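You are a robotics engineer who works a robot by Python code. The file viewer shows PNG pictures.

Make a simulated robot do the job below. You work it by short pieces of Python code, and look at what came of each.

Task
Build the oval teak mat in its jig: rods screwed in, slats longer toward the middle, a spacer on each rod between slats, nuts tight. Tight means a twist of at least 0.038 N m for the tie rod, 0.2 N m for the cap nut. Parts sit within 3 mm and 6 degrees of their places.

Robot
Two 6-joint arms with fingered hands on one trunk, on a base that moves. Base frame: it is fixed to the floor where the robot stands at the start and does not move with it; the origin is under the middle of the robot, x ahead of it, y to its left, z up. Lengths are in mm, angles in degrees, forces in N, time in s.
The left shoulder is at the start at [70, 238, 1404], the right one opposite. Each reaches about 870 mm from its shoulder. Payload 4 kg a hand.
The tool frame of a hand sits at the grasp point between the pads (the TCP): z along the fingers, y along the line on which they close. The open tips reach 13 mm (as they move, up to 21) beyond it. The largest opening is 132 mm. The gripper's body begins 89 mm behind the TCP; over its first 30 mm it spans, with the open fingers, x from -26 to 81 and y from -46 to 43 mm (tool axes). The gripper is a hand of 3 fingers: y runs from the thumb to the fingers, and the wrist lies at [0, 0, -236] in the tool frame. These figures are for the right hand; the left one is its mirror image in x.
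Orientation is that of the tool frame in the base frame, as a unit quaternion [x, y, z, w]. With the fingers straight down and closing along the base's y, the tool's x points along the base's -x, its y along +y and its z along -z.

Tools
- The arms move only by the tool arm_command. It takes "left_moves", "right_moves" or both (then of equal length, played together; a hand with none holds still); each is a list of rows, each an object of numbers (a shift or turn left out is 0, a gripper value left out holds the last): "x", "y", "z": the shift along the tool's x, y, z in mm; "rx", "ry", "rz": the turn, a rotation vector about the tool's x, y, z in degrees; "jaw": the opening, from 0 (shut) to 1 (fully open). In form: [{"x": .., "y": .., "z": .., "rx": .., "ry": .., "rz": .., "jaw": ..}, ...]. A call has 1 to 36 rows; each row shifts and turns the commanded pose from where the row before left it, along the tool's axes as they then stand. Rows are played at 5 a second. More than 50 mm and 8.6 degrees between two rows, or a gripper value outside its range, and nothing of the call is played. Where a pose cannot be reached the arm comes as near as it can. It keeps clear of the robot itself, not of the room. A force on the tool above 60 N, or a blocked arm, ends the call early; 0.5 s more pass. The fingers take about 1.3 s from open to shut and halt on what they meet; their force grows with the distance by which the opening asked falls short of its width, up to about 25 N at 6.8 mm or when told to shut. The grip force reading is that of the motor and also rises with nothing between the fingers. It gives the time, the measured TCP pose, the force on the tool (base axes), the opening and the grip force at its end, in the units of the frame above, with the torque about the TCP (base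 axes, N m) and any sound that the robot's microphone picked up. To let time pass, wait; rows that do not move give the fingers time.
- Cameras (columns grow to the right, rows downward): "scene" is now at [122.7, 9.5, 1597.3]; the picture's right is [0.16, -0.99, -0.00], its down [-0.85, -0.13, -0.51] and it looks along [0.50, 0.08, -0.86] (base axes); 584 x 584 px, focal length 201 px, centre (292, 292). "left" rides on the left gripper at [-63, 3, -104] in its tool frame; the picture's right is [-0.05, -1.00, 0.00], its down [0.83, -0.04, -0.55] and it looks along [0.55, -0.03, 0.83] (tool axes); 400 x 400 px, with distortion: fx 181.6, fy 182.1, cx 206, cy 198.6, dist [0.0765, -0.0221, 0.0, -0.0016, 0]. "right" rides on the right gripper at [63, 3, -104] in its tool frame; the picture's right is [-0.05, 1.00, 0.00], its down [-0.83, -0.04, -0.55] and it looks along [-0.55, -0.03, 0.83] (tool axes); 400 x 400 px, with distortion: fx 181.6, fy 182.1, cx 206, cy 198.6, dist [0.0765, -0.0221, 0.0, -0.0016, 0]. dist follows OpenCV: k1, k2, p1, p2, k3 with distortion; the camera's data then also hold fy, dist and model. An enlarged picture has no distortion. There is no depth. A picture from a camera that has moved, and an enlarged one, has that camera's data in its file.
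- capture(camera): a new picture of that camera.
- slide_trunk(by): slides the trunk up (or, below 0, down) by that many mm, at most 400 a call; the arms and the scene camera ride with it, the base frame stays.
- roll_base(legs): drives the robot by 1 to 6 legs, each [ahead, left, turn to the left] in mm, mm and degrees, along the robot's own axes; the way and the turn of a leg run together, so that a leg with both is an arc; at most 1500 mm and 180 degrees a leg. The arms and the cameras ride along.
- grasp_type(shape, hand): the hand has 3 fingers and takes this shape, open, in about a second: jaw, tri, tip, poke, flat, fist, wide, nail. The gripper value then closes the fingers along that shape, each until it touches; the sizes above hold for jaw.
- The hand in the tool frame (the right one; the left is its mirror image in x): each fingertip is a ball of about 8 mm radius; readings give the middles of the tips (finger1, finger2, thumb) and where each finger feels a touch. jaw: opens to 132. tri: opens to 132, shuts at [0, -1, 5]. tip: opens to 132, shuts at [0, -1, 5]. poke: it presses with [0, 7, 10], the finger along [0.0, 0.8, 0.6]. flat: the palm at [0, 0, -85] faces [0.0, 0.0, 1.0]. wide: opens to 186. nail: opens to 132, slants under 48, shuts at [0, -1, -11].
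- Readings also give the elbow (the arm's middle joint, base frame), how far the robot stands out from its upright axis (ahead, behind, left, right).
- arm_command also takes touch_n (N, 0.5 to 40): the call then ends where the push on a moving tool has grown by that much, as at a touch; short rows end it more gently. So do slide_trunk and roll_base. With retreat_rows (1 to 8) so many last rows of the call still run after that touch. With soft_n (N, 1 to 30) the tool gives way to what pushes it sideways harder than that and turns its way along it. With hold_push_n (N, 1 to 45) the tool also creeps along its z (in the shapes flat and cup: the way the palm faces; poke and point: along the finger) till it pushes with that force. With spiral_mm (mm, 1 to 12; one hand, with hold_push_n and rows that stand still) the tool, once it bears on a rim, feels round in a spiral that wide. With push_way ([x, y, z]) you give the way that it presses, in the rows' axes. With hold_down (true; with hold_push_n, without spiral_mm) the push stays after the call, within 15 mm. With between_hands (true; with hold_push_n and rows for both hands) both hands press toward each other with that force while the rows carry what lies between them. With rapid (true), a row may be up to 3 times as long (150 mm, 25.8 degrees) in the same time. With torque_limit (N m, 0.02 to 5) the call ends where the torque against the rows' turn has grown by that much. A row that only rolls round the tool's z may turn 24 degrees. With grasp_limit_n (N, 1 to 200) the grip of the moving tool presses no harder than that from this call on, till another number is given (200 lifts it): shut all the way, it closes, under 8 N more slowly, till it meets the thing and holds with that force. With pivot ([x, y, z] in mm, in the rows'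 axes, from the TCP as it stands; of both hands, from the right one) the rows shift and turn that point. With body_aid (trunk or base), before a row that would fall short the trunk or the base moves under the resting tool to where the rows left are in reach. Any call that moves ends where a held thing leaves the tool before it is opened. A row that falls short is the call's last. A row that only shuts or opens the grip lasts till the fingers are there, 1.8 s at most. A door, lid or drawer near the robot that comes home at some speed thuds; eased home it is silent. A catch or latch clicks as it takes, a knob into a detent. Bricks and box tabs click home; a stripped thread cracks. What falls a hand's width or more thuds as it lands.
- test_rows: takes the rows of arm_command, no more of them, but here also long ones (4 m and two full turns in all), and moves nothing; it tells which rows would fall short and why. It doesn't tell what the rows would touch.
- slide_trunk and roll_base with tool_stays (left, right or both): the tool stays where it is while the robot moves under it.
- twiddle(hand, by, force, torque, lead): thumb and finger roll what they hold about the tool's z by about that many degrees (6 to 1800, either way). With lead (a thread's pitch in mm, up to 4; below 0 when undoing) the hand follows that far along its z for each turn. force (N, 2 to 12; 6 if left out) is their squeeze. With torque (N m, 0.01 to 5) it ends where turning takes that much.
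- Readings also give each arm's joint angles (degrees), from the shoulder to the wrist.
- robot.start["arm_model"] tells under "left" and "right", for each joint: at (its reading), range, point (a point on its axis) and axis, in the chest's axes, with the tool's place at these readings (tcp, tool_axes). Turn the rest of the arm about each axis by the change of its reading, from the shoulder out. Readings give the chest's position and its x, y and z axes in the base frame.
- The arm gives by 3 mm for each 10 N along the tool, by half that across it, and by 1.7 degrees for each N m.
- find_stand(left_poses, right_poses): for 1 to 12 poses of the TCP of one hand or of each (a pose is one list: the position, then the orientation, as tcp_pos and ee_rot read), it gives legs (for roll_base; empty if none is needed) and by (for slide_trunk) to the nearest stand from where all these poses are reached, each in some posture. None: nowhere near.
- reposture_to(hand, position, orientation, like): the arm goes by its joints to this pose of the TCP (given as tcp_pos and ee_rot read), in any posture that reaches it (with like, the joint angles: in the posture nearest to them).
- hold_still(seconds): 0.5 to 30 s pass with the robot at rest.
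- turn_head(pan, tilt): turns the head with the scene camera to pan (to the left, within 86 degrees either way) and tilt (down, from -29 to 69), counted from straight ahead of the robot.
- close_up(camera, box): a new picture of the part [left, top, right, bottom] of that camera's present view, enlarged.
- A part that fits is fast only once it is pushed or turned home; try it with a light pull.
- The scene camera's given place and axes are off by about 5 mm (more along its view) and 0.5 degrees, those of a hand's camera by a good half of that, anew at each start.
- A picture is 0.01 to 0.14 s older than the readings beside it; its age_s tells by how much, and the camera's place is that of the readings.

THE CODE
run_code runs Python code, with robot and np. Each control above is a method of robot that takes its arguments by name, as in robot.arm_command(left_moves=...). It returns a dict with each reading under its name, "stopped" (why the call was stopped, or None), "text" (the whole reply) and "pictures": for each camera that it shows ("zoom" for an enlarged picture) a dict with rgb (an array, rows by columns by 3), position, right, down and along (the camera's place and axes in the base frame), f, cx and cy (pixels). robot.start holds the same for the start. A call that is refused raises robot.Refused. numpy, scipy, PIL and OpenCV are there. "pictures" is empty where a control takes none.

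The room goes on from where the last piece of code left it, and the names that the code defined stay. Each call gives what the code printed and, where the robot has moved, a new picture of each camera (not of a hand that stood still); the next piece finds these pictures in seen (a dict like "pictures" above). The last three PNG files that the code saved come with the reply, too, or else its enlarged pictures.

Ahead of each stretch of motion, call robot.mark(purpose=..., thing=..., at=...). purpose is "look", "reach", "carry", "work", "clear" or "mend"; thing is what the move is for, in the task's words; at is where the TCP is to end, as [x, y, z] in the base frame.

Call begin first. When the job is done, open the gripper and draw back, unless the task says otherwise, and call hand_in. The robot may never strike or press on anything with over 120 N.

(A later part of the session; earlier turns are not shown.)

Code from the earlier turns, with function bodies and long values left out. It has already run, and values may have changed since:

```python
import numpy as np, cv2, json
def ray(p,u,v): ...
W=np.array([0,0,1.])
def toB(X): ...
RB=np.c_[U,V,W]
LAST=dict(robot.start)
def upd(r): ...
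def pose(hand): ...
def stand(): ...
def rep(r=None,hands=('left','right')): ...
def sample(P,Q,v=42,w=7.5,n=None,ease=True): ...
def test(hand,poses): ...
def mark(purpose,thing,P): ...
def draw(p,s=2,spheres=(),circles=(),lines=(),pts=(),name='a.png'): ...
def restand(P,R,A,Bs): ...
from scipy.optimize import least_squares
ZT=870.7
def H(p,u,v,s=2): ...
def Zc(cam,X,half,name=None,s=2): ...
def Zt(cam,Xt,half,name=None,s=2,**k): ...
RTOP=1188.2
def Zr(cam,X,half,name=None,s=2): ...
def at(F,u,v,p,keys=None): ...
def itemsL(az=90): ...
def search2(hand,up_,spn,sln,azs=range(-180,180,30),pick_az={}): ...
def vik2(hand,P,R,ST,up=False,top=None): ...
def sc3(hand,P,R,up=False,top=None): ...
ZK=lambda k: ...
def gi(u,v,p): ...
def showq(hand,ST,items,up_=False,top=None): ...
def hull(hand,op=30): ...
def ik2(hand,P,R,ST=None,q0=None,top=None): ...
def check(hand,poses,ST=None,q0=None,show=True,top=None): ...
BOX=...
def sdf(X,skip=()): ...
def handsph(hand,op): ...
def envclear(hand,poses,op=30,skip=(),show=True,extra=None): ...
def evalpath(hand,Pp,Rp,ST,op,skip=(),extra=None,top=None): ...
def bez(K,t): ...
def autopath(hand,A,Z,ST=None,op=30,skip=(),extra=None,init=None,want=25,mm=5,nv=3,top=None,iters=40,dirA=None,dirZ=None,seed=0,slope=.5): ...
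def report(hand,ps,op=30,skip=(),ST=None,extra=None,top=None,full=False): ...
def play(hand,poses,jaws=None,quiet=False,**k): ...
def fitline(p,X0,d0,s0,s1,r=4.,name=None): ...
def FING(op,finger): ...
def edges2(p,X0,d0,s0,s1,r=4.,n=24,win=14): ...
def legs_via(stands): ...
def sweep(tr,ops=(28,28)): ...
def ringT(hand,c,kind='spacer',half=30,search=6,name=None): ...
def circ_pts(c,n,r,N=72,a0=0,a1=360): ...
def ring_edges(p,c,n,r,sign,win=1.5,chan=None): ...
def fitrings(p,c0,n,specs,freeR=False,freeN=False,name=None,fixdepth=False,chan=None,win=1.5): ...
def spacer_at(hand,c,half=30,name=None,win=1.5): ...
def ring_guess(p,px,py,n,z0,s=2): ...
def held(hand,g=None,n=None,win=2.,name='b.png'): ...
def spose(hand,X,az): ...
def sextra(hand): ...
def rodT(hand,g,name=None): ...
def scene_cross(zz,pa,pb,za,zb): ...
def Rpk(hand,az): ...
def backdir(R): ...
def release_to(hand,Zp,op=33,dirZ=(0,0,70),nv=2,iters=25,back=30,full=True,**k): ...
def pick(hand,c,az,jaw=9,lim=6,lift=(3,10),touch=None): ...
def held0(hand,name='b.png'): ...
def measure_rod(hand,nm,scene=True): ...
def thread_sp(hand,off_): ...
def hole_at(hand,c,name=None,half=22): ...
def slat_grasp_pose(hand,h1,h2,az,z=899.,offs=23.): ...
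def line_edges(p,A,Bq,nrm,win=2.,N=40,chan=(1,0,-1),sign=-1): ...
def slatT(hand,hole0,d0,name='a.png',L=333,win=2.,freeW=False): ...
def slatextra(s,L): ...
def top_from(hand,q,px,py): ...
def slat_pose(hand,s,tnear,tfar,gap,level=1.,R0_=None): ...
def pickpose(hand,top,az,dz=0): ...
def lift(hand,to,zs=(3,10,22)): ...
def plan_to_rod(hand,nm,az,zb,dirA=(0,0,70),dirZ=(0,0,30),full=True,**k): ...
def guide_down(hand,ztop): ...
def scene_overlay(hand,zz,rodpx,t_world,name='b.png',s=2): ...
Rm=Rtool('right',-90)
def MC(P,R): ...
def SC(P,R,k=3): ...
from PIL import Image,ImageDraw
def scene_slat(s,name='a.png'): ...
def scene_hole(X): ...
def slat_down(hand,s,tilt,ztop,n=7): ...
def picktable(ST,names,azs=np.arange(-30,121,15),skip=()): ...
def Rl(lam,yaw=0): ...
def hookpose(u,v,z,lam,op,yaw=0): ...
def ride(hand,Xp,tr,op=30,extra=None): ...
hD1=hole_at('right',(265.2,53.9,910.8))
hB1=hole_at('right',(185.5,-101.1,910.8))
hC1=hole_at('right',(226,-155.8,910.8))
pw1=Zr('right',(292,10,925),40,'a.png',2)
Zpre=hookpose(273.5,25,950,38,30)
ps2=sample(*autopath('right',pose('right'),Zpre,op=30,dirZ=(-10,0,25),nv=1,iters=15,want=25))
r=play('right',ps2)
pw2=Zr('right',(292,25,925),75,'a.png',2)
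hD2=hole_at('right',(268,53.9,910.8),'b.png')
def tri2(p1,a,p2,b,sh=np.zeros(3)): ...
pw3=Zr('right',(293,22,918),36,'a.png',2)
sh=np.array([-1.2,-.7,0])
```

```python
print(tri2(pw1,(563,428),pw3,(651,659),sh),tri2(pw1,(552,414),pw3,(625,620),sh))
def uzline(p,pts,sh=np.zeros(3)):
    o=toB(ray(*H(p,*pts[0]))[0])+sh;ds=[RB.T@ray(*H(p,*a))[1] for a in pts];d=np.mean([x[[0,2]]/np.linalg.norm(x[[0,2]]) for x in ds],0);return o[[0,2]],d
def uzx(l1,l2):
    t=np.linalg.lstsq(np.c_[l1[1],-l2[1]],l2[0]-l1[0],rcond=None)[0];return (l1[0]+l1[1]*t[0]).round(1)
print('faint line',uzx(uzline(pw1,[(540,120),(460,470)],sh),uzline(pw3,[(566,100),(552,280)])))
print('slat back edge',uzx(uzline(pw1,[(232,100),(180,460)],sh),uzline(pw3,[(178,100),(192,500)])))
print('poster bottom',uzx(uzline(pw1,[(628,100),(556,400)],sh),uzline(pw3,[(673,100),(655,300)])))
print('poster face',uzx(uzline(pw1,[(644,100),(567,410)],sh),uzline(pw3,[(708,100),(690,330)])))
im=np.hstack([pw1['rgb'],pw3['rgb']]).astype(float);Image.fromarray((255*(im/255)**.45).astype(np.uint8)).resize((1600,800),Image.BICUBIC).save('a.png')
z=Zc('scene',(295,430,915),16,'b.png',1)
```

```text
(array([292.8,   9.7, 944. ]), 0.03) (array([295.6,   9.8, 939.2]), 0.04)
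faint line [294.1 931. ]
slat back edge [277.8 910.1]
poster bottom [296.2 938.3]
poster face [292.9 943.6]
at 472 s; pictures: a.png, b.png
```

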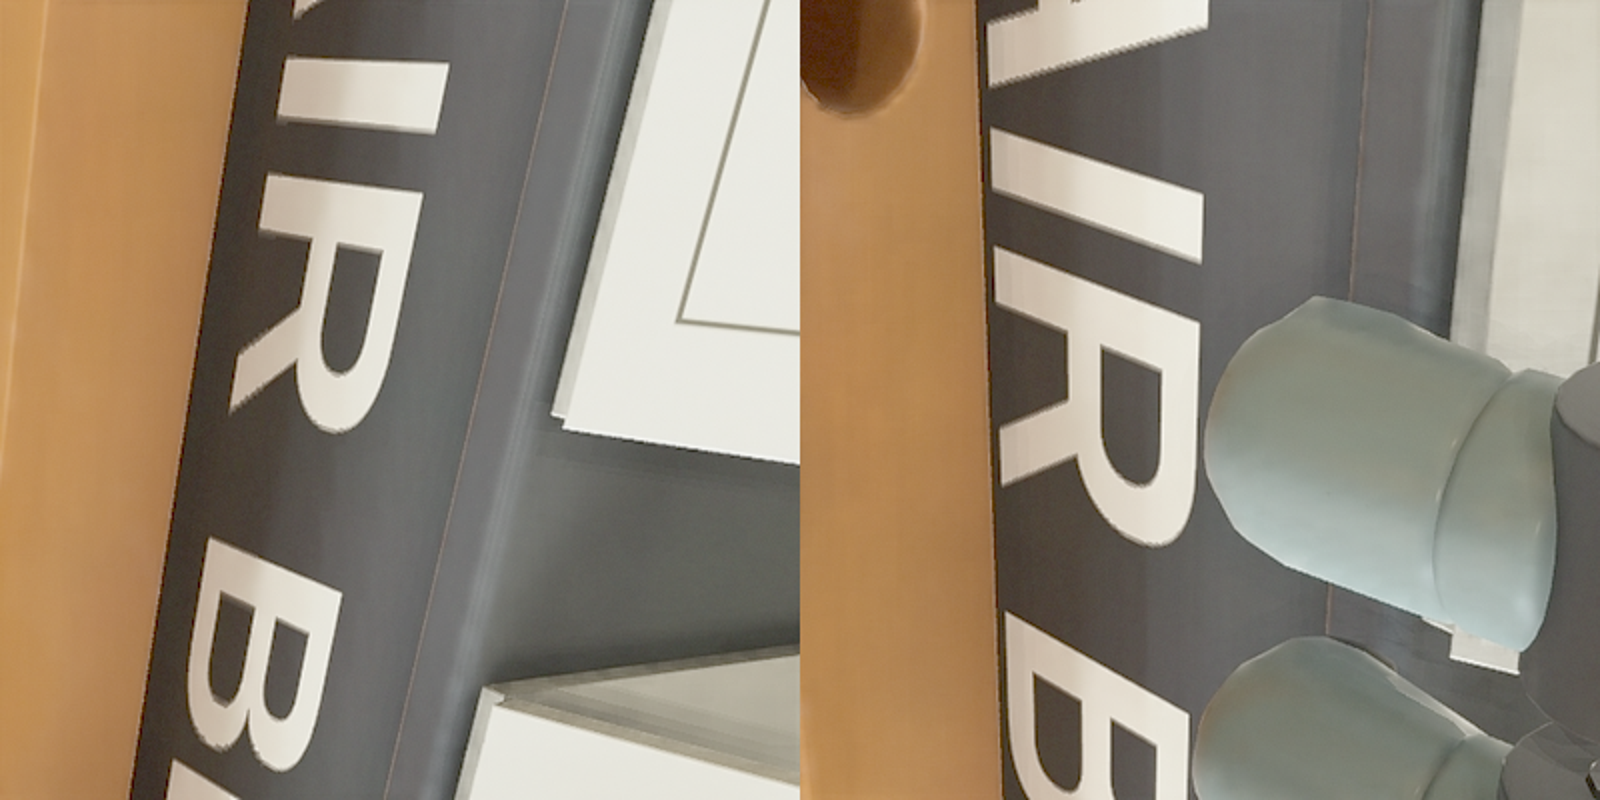

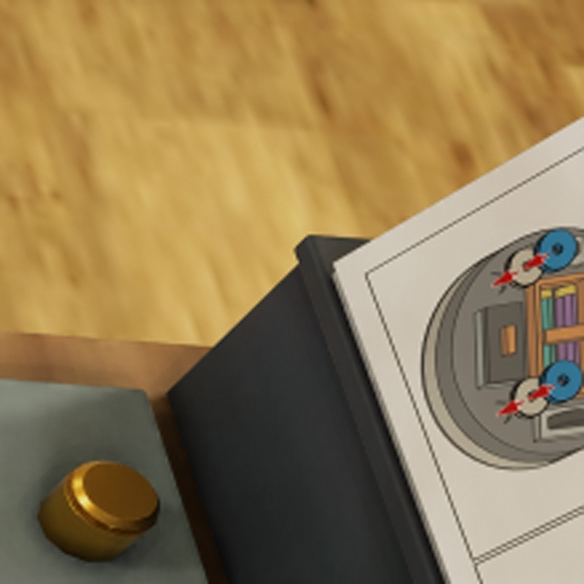

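```python
BOX['D']=(267.7,-27,0.4,192,10,870.7,910.5)
def fb(op=None):
    P,R=pose('right');t=np.array(LAST['right_fingertips']);return (P+t@R.T).round(1)
ks=[hookpose(276,24.5,940,40,33),hookpose(280.5,25,927,41,33),hookpose(282.8,25,920,41,33)]
mark('reach','slat',ks[-1][0]);r=play('right',ks,{0:33});print(r.get('right_touch'),fb())
print(hole_at('right',(267.3,53,910.6)))
p=Zr('right',(275,25,912),60,'a.png',2)
```

```text
stopped: None | t 472.8
right joints allow a turn about the tool's z of: [80.0, -260.0] stops so far: 1
right P [261.15  23.98 907.8 ] z [ 0.66  0.   -0.75] x [-0.  1.  0.] F [-1.64  0.76  0.7 ] M [ 0.01 -0.07  0.07] open 33.7 grip 0.1 q [3.6, 25.4, 0.0, 67.1, -17.1, -68.3, 91.7]
stand [-358.01 -353.84   86.21 1490.5 ]
[[12.1, 45.1, -3.2], [-10.8, 45.2, -3.2], None] [[282.9  36.2 921. ]
 [282.2  12.1 919.2]
 [243.6  23.2 888.1]]
(array([268.54,  53.18, 910.6 ]), array([5.22]), 0.028)
at 473 s; pictures: scene, right, a.png
```

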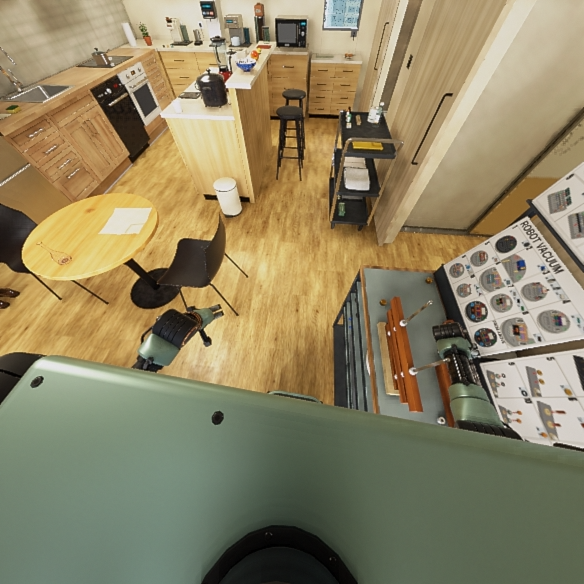

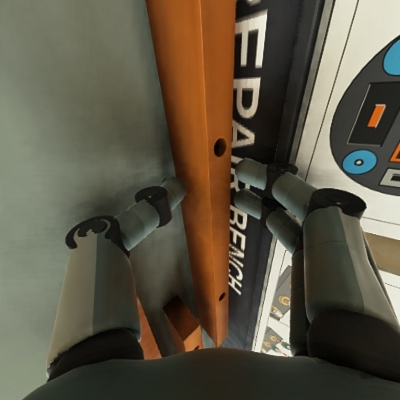

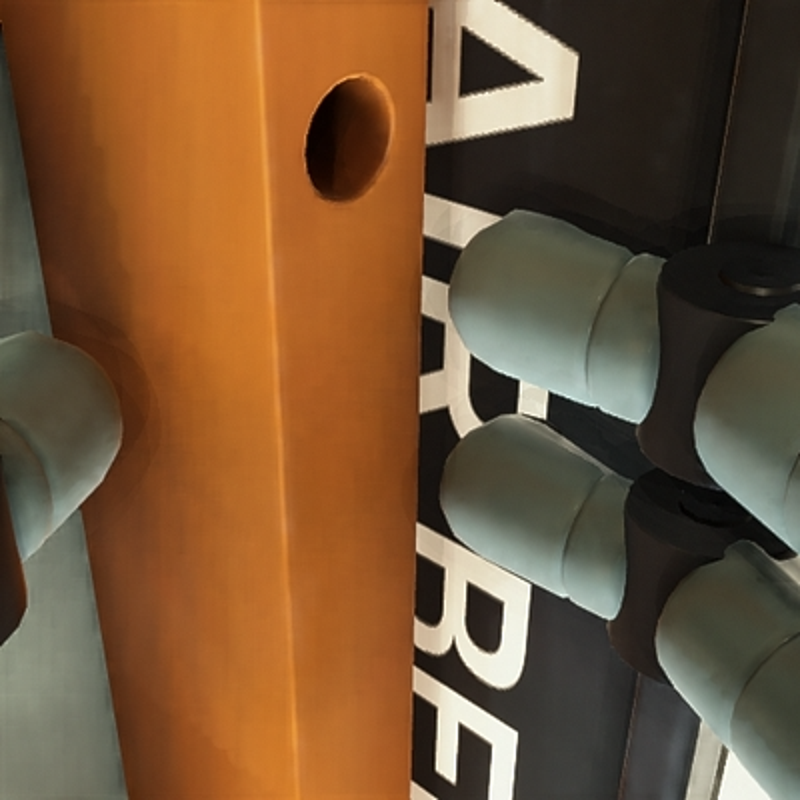

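```python
k=hookpose(283.4,24.2,916.2,44,33.5);P,R=pose('right');print(k[0]-P)
mark('work','slat',k[0])
ks=[hookpose(283.0,24.2,918.2,42.8,33.5),k]
r=play('right',ks);print(r.get('right_touch'),fb())
print(hole_at('right',(268,53,910.6)))
p=Zr('right',(275,25,912),60,'a.png',2)
```

```text
[ 0.97  0.22 -5.2 ]
stopped: None | t 473.7
right joints allow a turn about the tool's z of: [70.0, -260.0] stops so far: 1
right P [262.52  25.27 902.8 ] z [ 0.69  0.   -0.72] x [0.   1.   0.01] F [ 0.58  0.09 -0.7 ] M [ 0.01 -0.01  0.01] open 32.6 grip 0.0 q [4.3, 23.9, 0.0, 64.8, -21.7, -66.9, 93.8]
stand [-357.92 -353.88   86.21 1490.5 ]
None [[284.1  36.8 915. ]
 [284.6  12.7 916.2]
 [245.8  24.6 882.3]]
(array([268.92,  53.95, 910.6 ]), array([5.21]), 0.034)
at 474 s; pictures: scene, right, a.png
```

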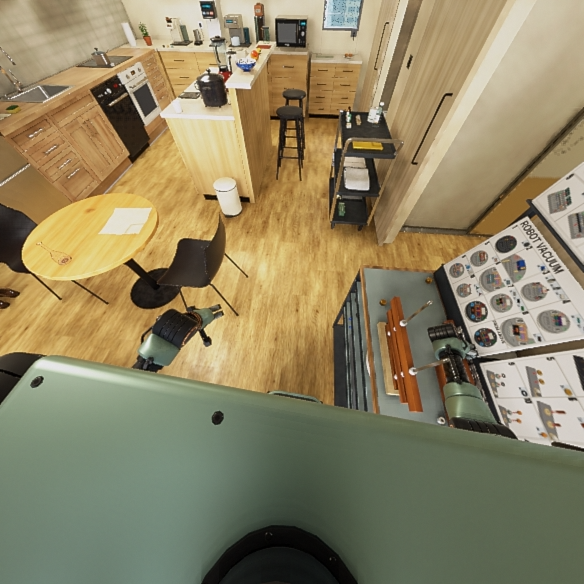

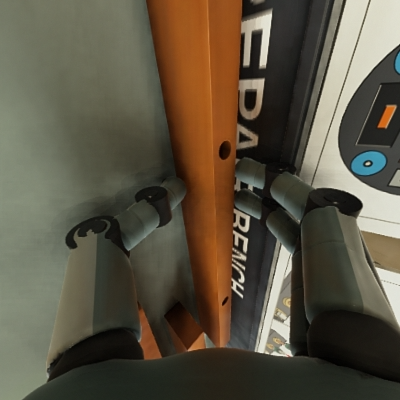

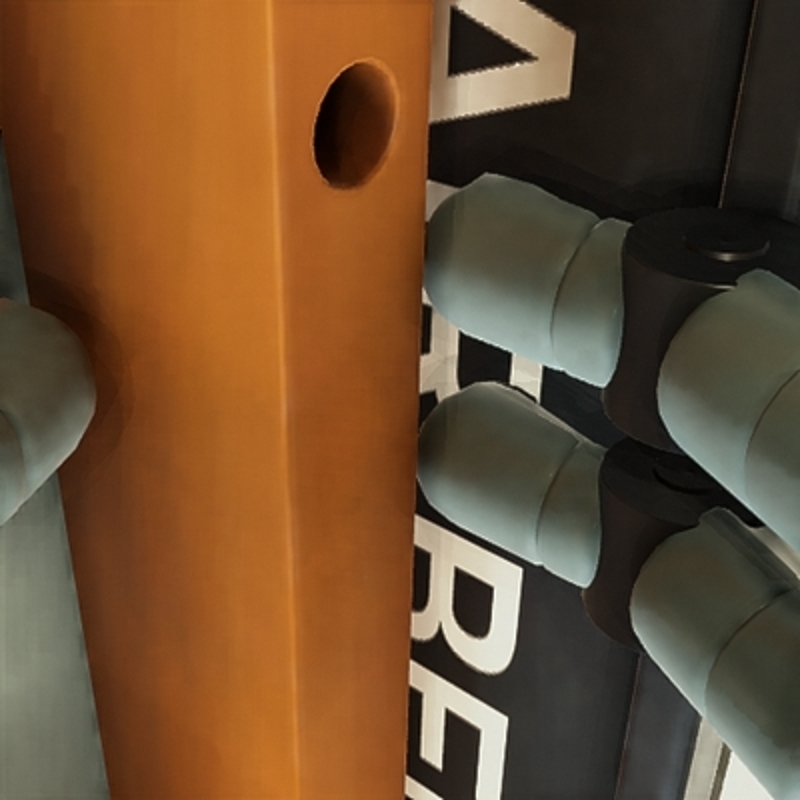

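```python
b0=np.array([284.3,24.8,915.6]);P,R=pose('right');bt=R.T@(b0-P)
def ballpose(b,lam,yaw=0): Rn=Rl(lam,yaw);return np.array(b,float)-Rn@bt,Rn
ks=[ballpose(b0+(-2,0,-.5),43.3),ballpose(b0+(-4.5,0,-1.1),42.2),ballpose(b0+(-7,0,-1.7),41),ballpose(b0+(-9.5,0,-2.3),39.8)]
mark('work','slat',ks[-1][0]);r=play('right',ks);print(r.get('right_touch'),fb())
p=Zr('right',(268,25,905),70,'a.png',2)
z=Zc('scene',(255,150,895),14,'b.png',1)
```

```text
stopped: None | t 475.0
right joints allow a turn about the tool's z of: [80.0, -260.0] stops so far: 1
right P [251.81  24.58 902.5 ] z [ 0.64 -0.   -0.77] x [-0.  1. -0.] F [-0.02  0.22  0.3 ] M [ 0.02 -0.04  0.01] open 33.5 grip 0.1 q [3.7, 24.8, 0.0, 67.1, -16.0, -68.7, 90.9]
stand [-357.92 -353.88   86.21 1490.5 ]
None [[273.9  36.3 913.6]
 [274.8  12.2 914.3]
 [233.7  23.7 883.3]]
at 475 s; pictures: scene, right, a.png, b.png
```

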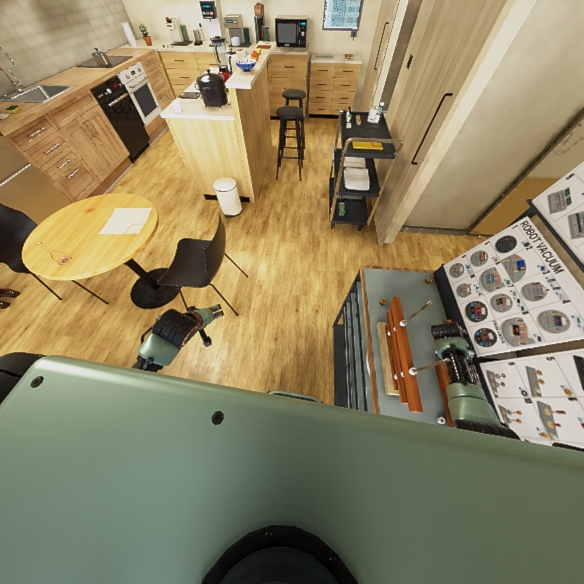

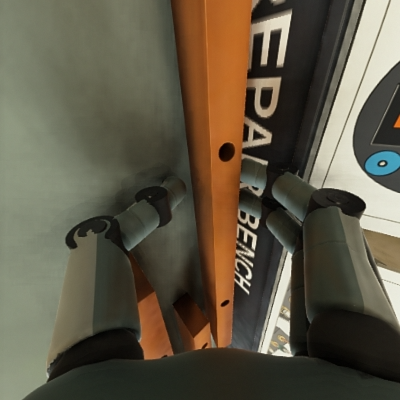

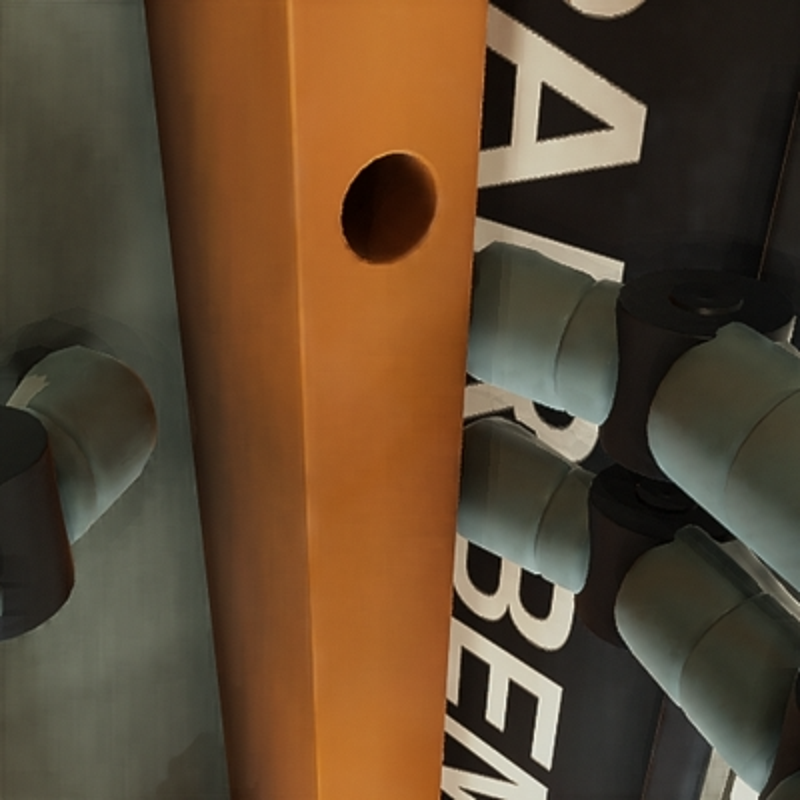

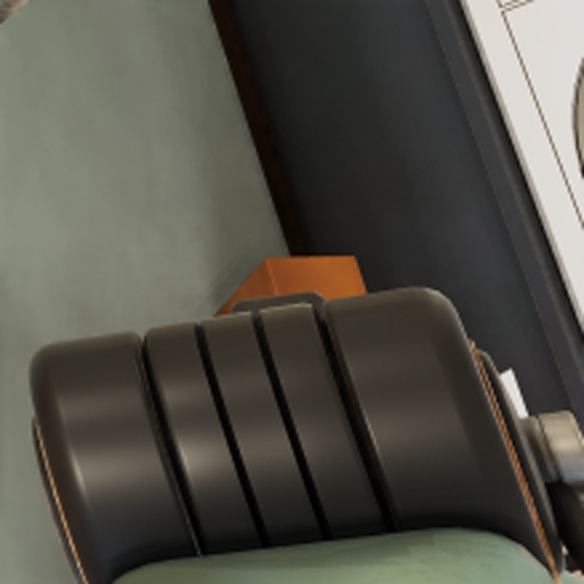

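```python
def tilt_fit(p,e_fb,e_ft,e_bt,vref=25):
    L=[]
    for pts in (e_fb,e_ft,e_bt):
        (o,d1),(o,d2)=[ray(*H(p,*a)) for a in pts];o=toB(o);n=np.cross(RB.T@d1,RB.T@d2);L.append((o,n/np.linalg.norm(n)))
    def res(x):
        u0,ph,yw=x;c,s_=np.cos(ph),np.sin(ph);out=[]
        for (o,n),(a,b) in zip(L,((0,0),(0,40),(20,40))):
            for dv in (-40,40): out.append((np.array([u0+a*c-b*s_-yw*dv,vref+dv,ZT+a*s_+b*c])-o)@n)
        return out
    f=least_squares(res,[258.7,.3,0]);print('front foot u %.1f tilt %.1f yaw %.2f'%(f.x[0],np.degrees(f.x[1]),np.degrees(f.x[2])),np.round(f.fun,2));return f.x
x_=tilt_fit(p,[(146,0),(231,800)],[(290,0),(319,800)],[(487,0),(441,800)])
```

```text
front foot u 259.3 tilt 15.7 yaw 0.50 [-0.03  0.1   0.07  0.12 -0.05 -0.28]
at 475 s; pictures: none, as the robot has not moved
```

```python
P,R=pose('right');b1=P+R@bt;print(b1,bt)
def bpose(b,lam,op,yaw=0):
    Rn=Rl(lam,yaw);return np.array(b,float)-Rn@(bt+np.array([0,(op-33)/2,0])),Rn
tgt=np.array([273.7,b1[1],909.7])
ks=[bpose(b1+(tgt-b1)*t,39.8+(23-39.8)*t,op,.5*t) for t,op in ((.25,30),(.55,28.5),(.85,25.5),(1,24))]
mark('work','slat',ks[-1][0]);r=play('right',ks,{0:28.5,2:24});print(r.get('right_touch'),fb())
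p=Zr('right',(255,0,905),100,'a.png',2)
```

```text
[274.46  24.26 913.7 ] [-0.39 24.57  5.85]
stopped: None | t 476.2
right joints allow a turn about the tool's z of: [90.0, -250.0] stops so far: 1
right P [253.33  25.7  907.6 ] z [ 0.39  0.   -0.92] x [-0.01  1.   -0.  ] F [0.8  0.11 0.2 ] M [-0.01  0.01 -0.03] open 24.3 grip 0.1 q [4.1, 33.4, 0.0, 68.1, 11.0, -70.8, 80.4]
stand [-357.92 -353.88   86.21 1490.5 ]
None [[273.6  37.6 911. ]
 [273.6  13.9 911.2]
 [235.4  25.9 895.7]]
at 476 s; pictures: scene, right, a.png
```

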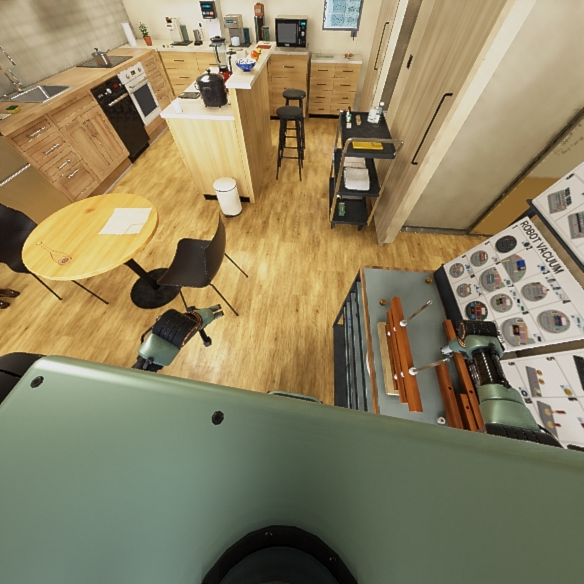

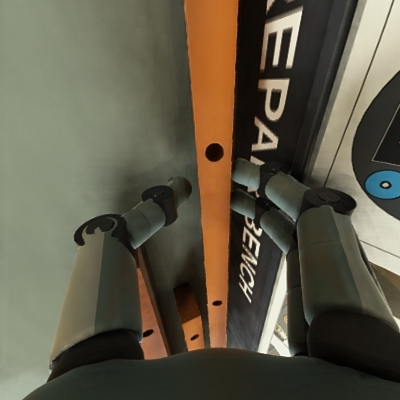

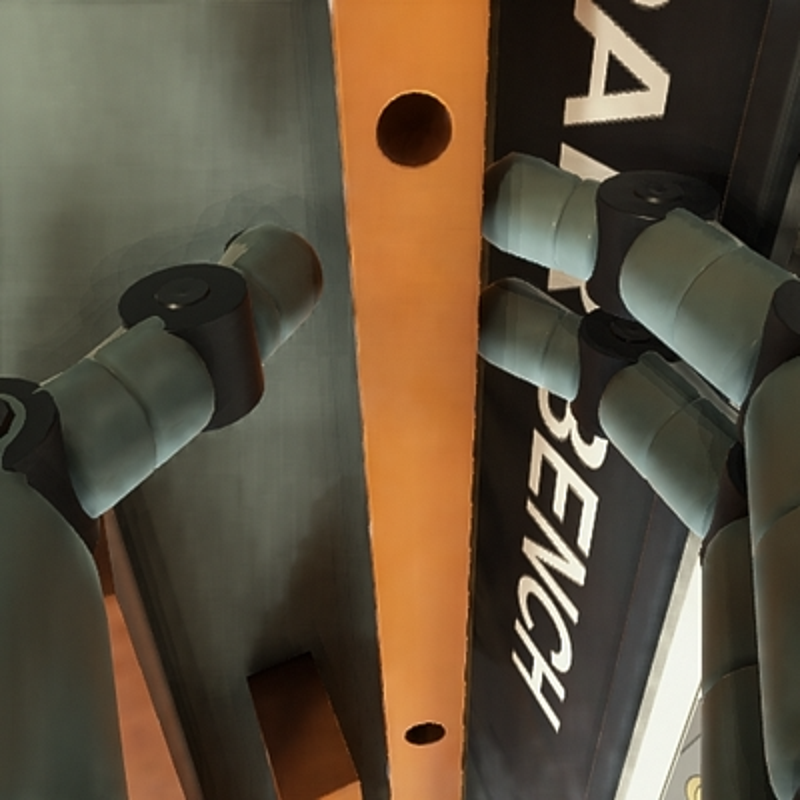

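```python
sD=slatT('right',(-132,2.5,-3.5),(1,0,0),'a.png',L=384,win=2.5)
P,R=pose('right');hole,d,n=sD;print(P+R@hole,P+R@(hole+d*160),R@d,R@n)
BOX['B']=(186.6,-182,-1.04,166.5,10,870.7,910.8);BOX['C']=(229.4,-236.5,0.54,120,10,870.7,910.8)
sl=-57-hole[0];Pe=P-R@d*sl;print(sl,Pe)
envclear('right',[(P,R),(Pe,R)],24,skip=('D','strip','wall'));report('right',[(P,R),(Pe,R)],24,skip=('D','strip','wall'),full=True)
```

```text
slat hole [-134.54    3.1    -1.88] dir [ 1.    0.   -0.01] half width 10.00 rms 0.089 n 320
[ 257.01 -108.8   910.96] [255.13  51.19 911.89] [-0.01  1.    0.01] [-0.39 -0.01  0.92]
77.53909776238362 [254.24 -51.84 907.15]
  clear [('wall', (1.3, 24, 1)), ('B', (3.4, 34, 1)), ('C', (53.9, 32, 1)), ('rodR', (109.6, 8, 1))]
[[253  26 908   5  33  67  10 -71  80  24  64   2]
 [254 -52 907 -12  41  81  18 -69  88  20  77   1]]
2 rows; margin 19.6 (row 1), arm 64, hand 1 (row 1), jump 17 end q [-12.  41.   0.  81.  18. -69.  88.]
at 476 s; pictures: a.png
```

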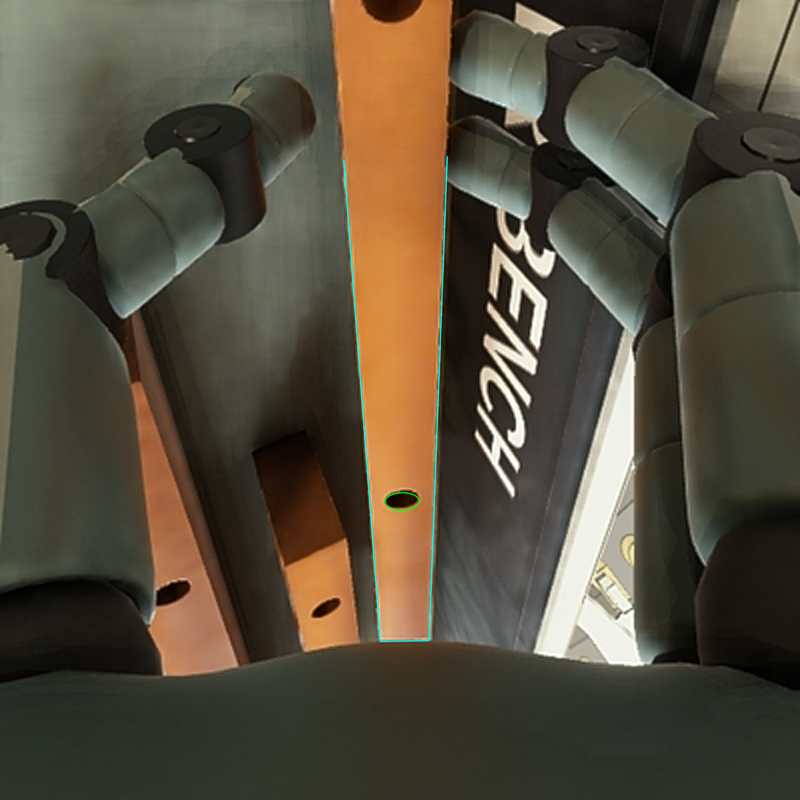

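```python
dW=R@np.array([1,0,0.]);dW=np.array([-0.010,1,0]);Pe=P-dW*76
mark('reach','slat',Pe);r=play('right',[(P-dW*76*t,R) for t in (.15,.35,.55,.75,.9,1)],touch_n=2.5);print(r.get('right_touch'),fb())
P,R=pose('right')
sD=slatT('right',(-57,2.8,-3),(1,0,0),'a.png',L=384,win=2.5)
z=Zc('scene',(220,-60,905),22,'b.png',1)
```

```text
stopped: None | t 479.8
right joints allow a turn about the tool's z of: [80.0, -260.0] stops so far: 1
right P [254.49 -51.5  908.2 ] z [ 0.39  0.   -0.92] x [-0.01  1.   -0.  ] F [ 0.74 -0.83  0.  ] M [ 0.01 -0.    0.  ] open 24.7 grip 0.1 q [-12.9, 41.3, 0.0, 81.5, 18.4, -68.6, 88.6]
stand [-357.92 -353.88   86.21 1491.7 ]
None [[276.1 -40.  910. ]
 [274.7 -63.3 911.8]
 [236.5 -51.3 896.3]]
slat hole [-57.42   4.19  -0.92] dir [ 1.  0. -0.] half width 10.00 rms 0.058 n 319
at 480 s; pictures: scene, right, a.png, b.png
```

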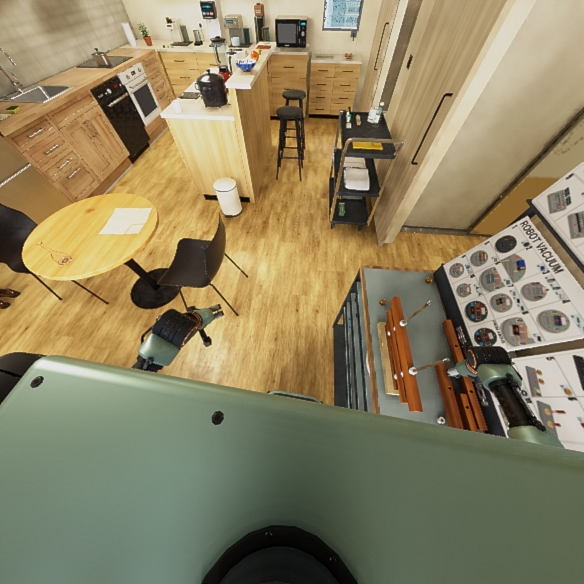

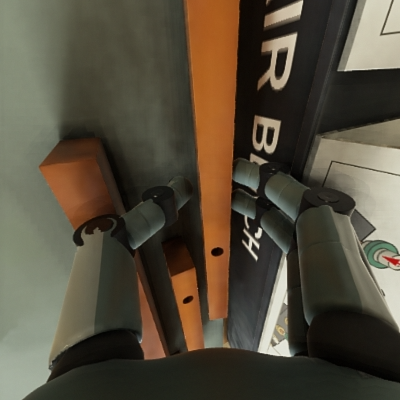

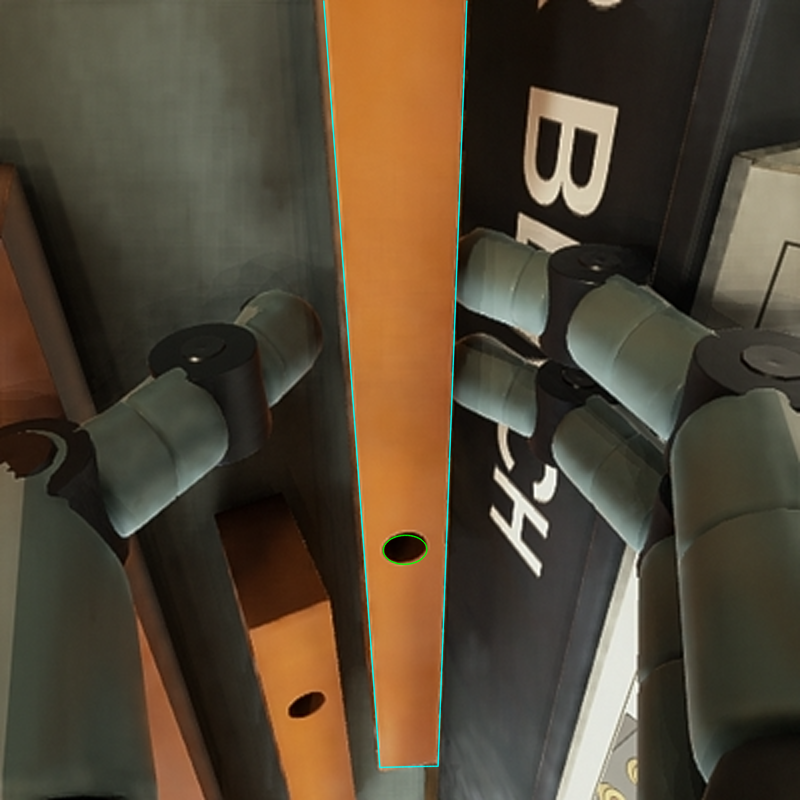

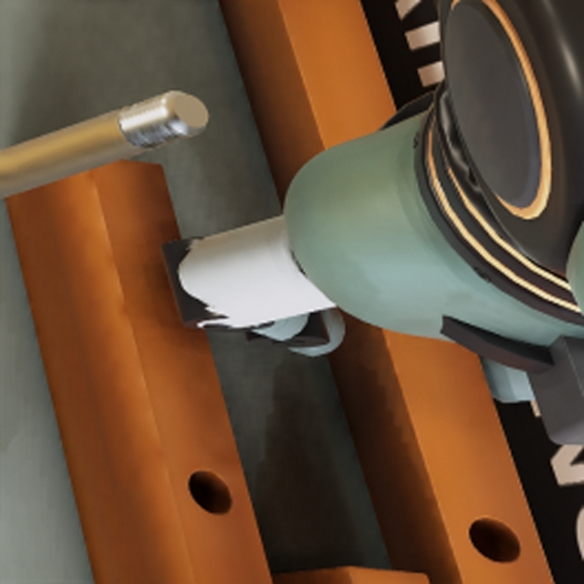

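```python
P,R=pose('right');mark('reach','slat',P+R@np.array([0,0,4.2]))
r=play('right',[(P+R@np.array([0,0,2.2]),R),(P+R@np.array([0,0,4.2]),R)]);print(r.get('right_touch'))
r=robot.arm_command(right_moves=[{'jaw':0}],grasp_limit_n=22);upd(r);rep(r,('right',));print(r.get('right_touch'),LAST['right_fingertips'])
s0=slatT('right',(-57,1.5,-6),(1,0,0),'a.png',L=384,win=2.5)
```

```text
stopped: None | t 480.7
right joints allow a turn about the tool's z of: [80.0, -260.0] stops so far: 1
right P [254.65 -50.27 905.1 ] z [ 0.39  0.   -0.92] x [-0.01  1.   -0.  ] F [-0.13 -0.59  5.5 ] M [0.01 0.3  0.  ] open 24.4 grip 0.0 q [-12.3, 41.1, 0.0, 80.5, 18.6, -68.0, 87.8]
stand [-357.92 -353.88   86.21 1491.9 ]
[None, [-13.1, 44.7, -10.1], [-0.5, -50.4, -28.8]]
stopped: None | t 481.6
right joints allow a turn about the tool's z of: [80.0, -260.0] stops so far: 1
right P [255.3  -51.61 902.7 ] z [ 0.39 -0.   -0.92] x [-0.01  1.   -0.01] F [0.24 0.87 0.5 ] M [0.02 0.1  0.  ] open 16.5 grip 22.2 q [-12.2, 40.8, 0.0, 80.2, 18.2, -67.9, 87.9]
stand [-357.92 -353.88   86.21 1491.2 ]
[[11.9, 9.9, 5.1], [-11.0, 10.4, 5.0], [0.2, -10.0, 4.1]] [[11.2, 16.1, 4.5], [-12.1, 16.4, 5.3], [-0.6, -16.1, 4.6]]
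slat hole [-56.73   1.1   -7.42] dir [ 1.  0. -0.] half width 10.00 rms 0.044 n 320
at 482 s; pictures: scene, right, a.png
```

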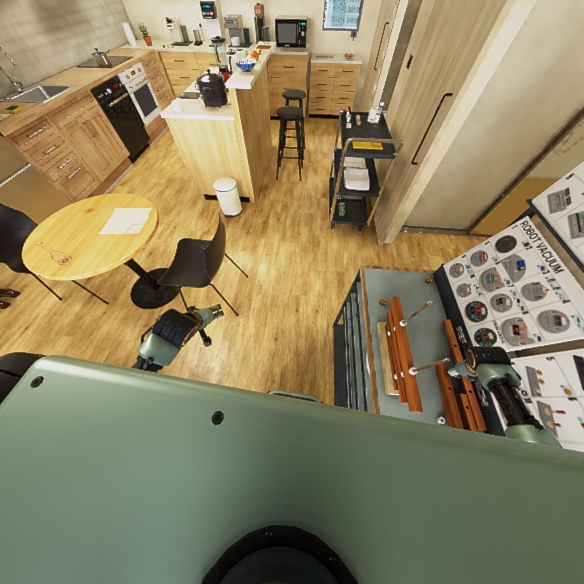

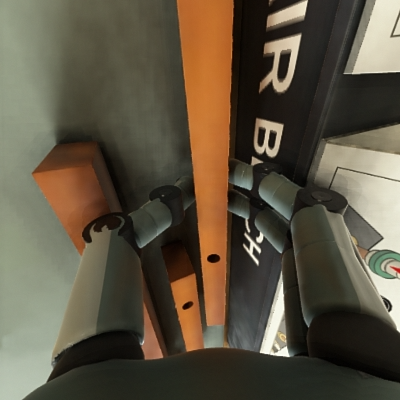

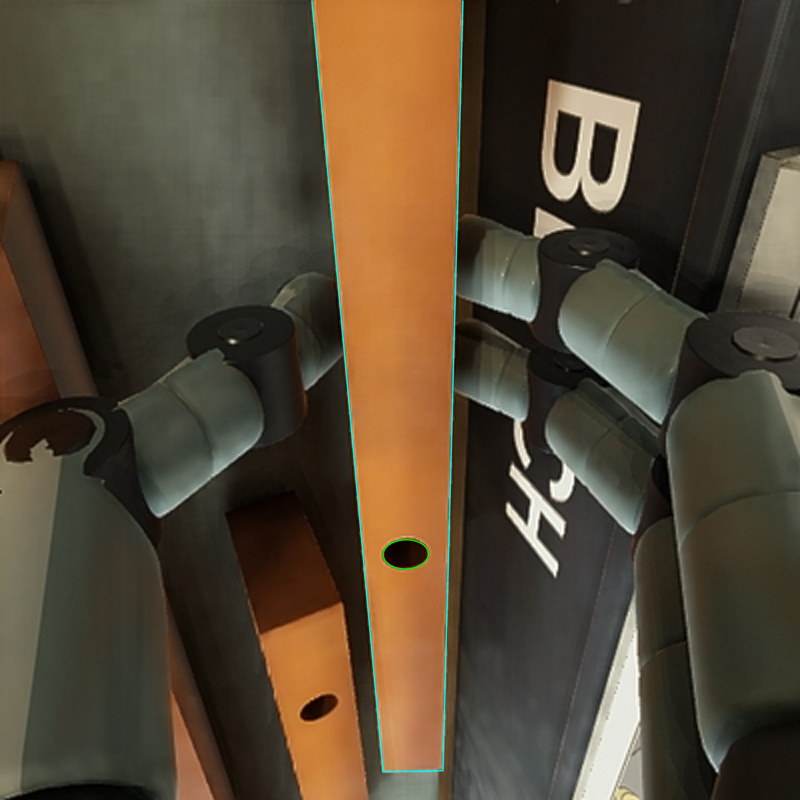

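```python
P,R=pose('right');mark('carry','slat',(195,40,1236))
r=play('right',[(P+np.array([-.15*z_,0,z_]),R) for z_ in (3,12,28,50)]);print(r.get('right_touch'))
s=slatT('right',s0[0],s0[1],'a.png',L=384,win=3.)
print(hole_at('scene',(183.7,-99.4,910.8)),hole_at('scene',(224.5,-154,910.8)))
del BOX['D']
S0=stand();S1=np.array([-500,-410,85,S0[3]])
Pt,Rt=slat_pose('right',s,np.array([7.94,76.43,RTOP]),np.array([9.2,-83.68,RTOP]),8,level=.7,R0_=Rm);print(Pt,Rt[:,2])
Xe=(Pt+np.array([26,12,5]),Rt);Xp=restand(*Xe,S1,S0);print(Xp[0])
ex=slatextra(s,384)
ps=sample(*autopath('right',pose('right'),Xp,op=14,extra=ex,dirA=(-20,0,70),want=35,nv=2,iters=25))
report('right',ps,14,extra=ex,full=True);test('right',ps)
L_,tr=legs_via([S1[:3]]);print(L_);ride('right',Xp,tr,14,ex)
```

```text
stopped: None | t 483.1
right joints allow a turn about the tool's z of: [70.0, -260.0] stops so far: 1
right P [249.66 -52.27 953.8 ] z [ 0.39  0.   -0.92] x [-0.01  1.   -0.  ] F [-0.24  0.2  -1.3 ] M [-0.08 -0.03  0.02] open 16.3 grip 22.2 q [-17.5, 48.6, 0.0, 91.5, 24.2, -73.8, 93.9]
stand [-357.92 -353.88   86.21 1491.2 ]
[[12.9, 9.7, 5.5], [-11.7, 10.1, 4.3], [-0.4, -9.7, 3.9]]
slat hole [-55.73   1.87  -9.45] dir [ 1.   -0.    0.03] half width 10.00 rms 0.041 n 320
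(array([183.59, -99.65, 910.8 ]), array([5.19]), 0.071) (array([ 224.17, -153.87,  910.8 ]), array([5.19]), 0.048)
[   7.09  -27.4  1229.15] [-0.    0.02 -1.  ]
[ 166.71   51.9  1234.15]
[[ 243  -50  973  -18   52   94   29  -76   94   14   77   28]
 [ 230  -36 1010  -17   57   98   37  -80   94   11   77   53]
 [ 217  -18 1044  -13   60  101   44  -85   94   10   77   77]
 [ 205    1 1079   -8   62  102   49  -90   94    9   77   99]
 [ 196   17 1115   -3   63  102   54  -95   94    8   77  120]
 [ 187   31 1153    3   64  102   59  -99   95    8   77  122]
 [ 179   42 1192    8   66  102   64 -104   96    7   77  121]
 [ 171   48 1221   13   66  102   67 -107   96    7   77  129]
 [ 167   52 1234   16   65  101   68 -109   96    6   77  134]]
9 rows; margin 5.7 (row 8), arm 77, hand 28 (row 0), jump 8 end q [  16.   65.    0.  101.   68. -109.   96.]
every row is in reach
right fingertips at the last pose, as now bent (base frame): [[595.0, 107.0, 1228.0], [605.0, 85.0, 1228.0], [572.0, 84.0, 1229.0]]
[[-66.84638966913825, 137.3628005706416, -1.2109349780884309]]
[[ 150   43 1234    6   95  124]
 [ 133   35 1234    6  112  113]
 [ 117   26 1234    6  129   98]
 [ 100   18 1234    6  146   82]
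 [  83   10 1234    6  163   66]
 [  67    1 1234    6  180   50]
 [  50   -7 1234    6  198   35]
 [  33  -15 1234    6  205   21]]
at 483 s; pictures: scene, right, a.png
```

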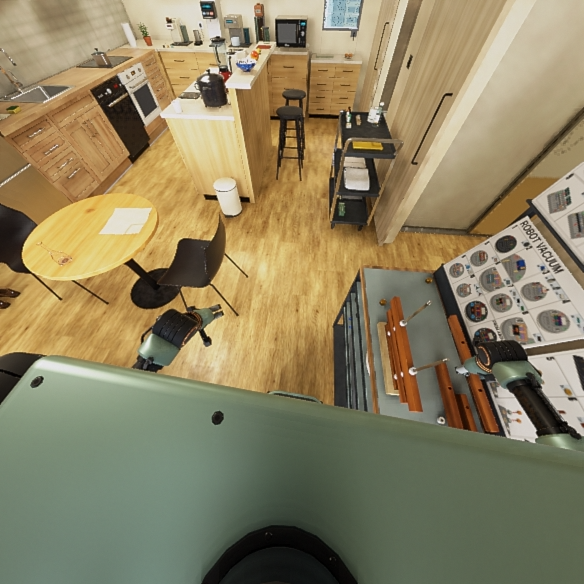

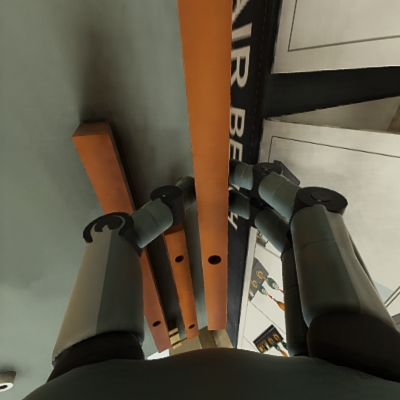

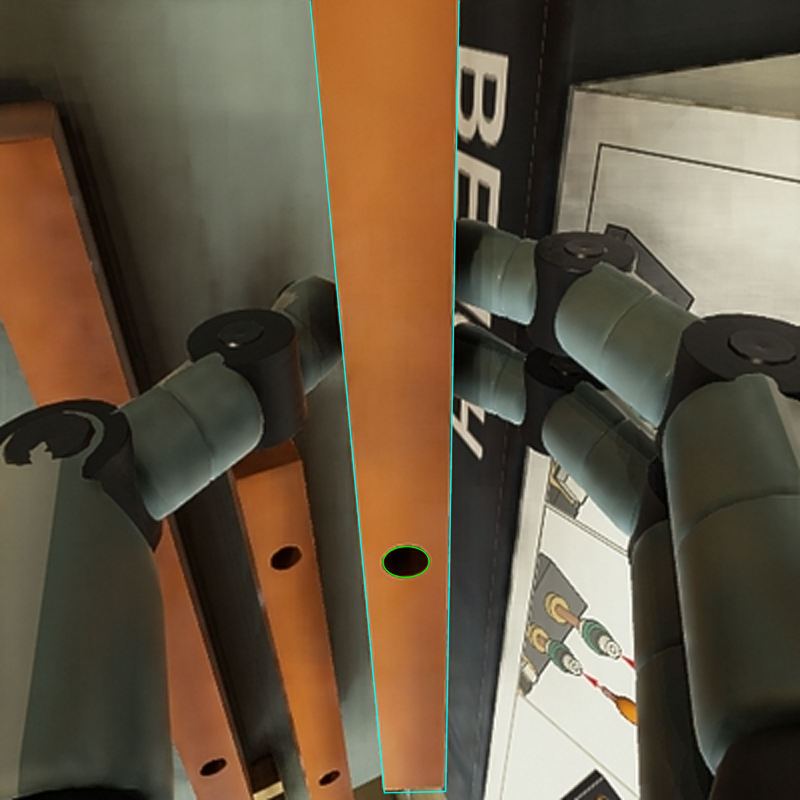

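```python
mark('carry','slat',Xe[0]);r=play('right',ps);print(r.get('right_touch'))
s=slatT('right',s[0],s[1],None,L=384,win=2.5)
P,R=pose('right');hole,d,n=s;zb=min((P+R@(hole+d*k-n*40))[2] for k in (-112,272));print('lowest',zb)
if zb>1189 and not r['stopped']:
    r=robot.roll_base(legs=L_);upd(r);rep(r,('right',))
    s=slatT('right',s[0],s[1],None,L=384,win=2.5)
    P,R=pose('right');tn=np.array([7.9,76.4,RTOP]);tf=np.array([9.2,-83.7,RTOP])
    qn=Zt('right',R.T@(tn-P),20);qf=Zt('right',R.T@(tf-P),20)
    draw(qn,2,circles=[(R.T@(tn-P),R.T@W,2.8)],name='b.png');draw(qf,2,circles=[(R.T@(tf-P),R.T@W,2.8)],name='c.png')
```

```text
stopped: None | t 485.8
right joints allow a turn about the tool's z of: [70.0, -270.0] stops so far: 1
right P [ 165.32   50.91 1232.5 ] z [ 0.    0.02 -1.  ] x [-0.02  1.    0.02] F [-0.89 -0.08 -2.3 ] M [-0.11  0.03  0.01] open 16.3 grip 22.0 q [14.5, 66.9, 0.0, 102.4, 70.3, -108.1, 97.3]
stand [-357.92 -353.88   86.21 1490.  ]
[[12.3, 11.3, 5.1], [-11.4, 10.0, 3.9], [0.9, -9.2, 3.7]]
slat hole [-55.87   1.69  -9.86] dir [1.   0.   0.04] half width 10.00 rms 0.045 n 279
lowest 1194.7306923006022
stopped: None | t 487.4
stops so far: 1
right P [  38.75  -14.33 1229.5 ] z [-0.    0.02 -1.  ] x [0.   1.   0.02] F [ 0.67  0.06 -1.6 ] M [-0.03  0.03  0.01] open 16.3 grip 21.7 q [13.8, 67.7, 0.0, 102.8, 70.7, -107.0, 97.6]
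stand [-497.64 -408.61   84.91 1491.7 ]
slat hole [-55.69   1.66 -10.04] dir [1.   0.   0.04] half width 10.00 rms 0.047 n 242
at 487 s; pictures: scene, right, left, b.png, c.png
```

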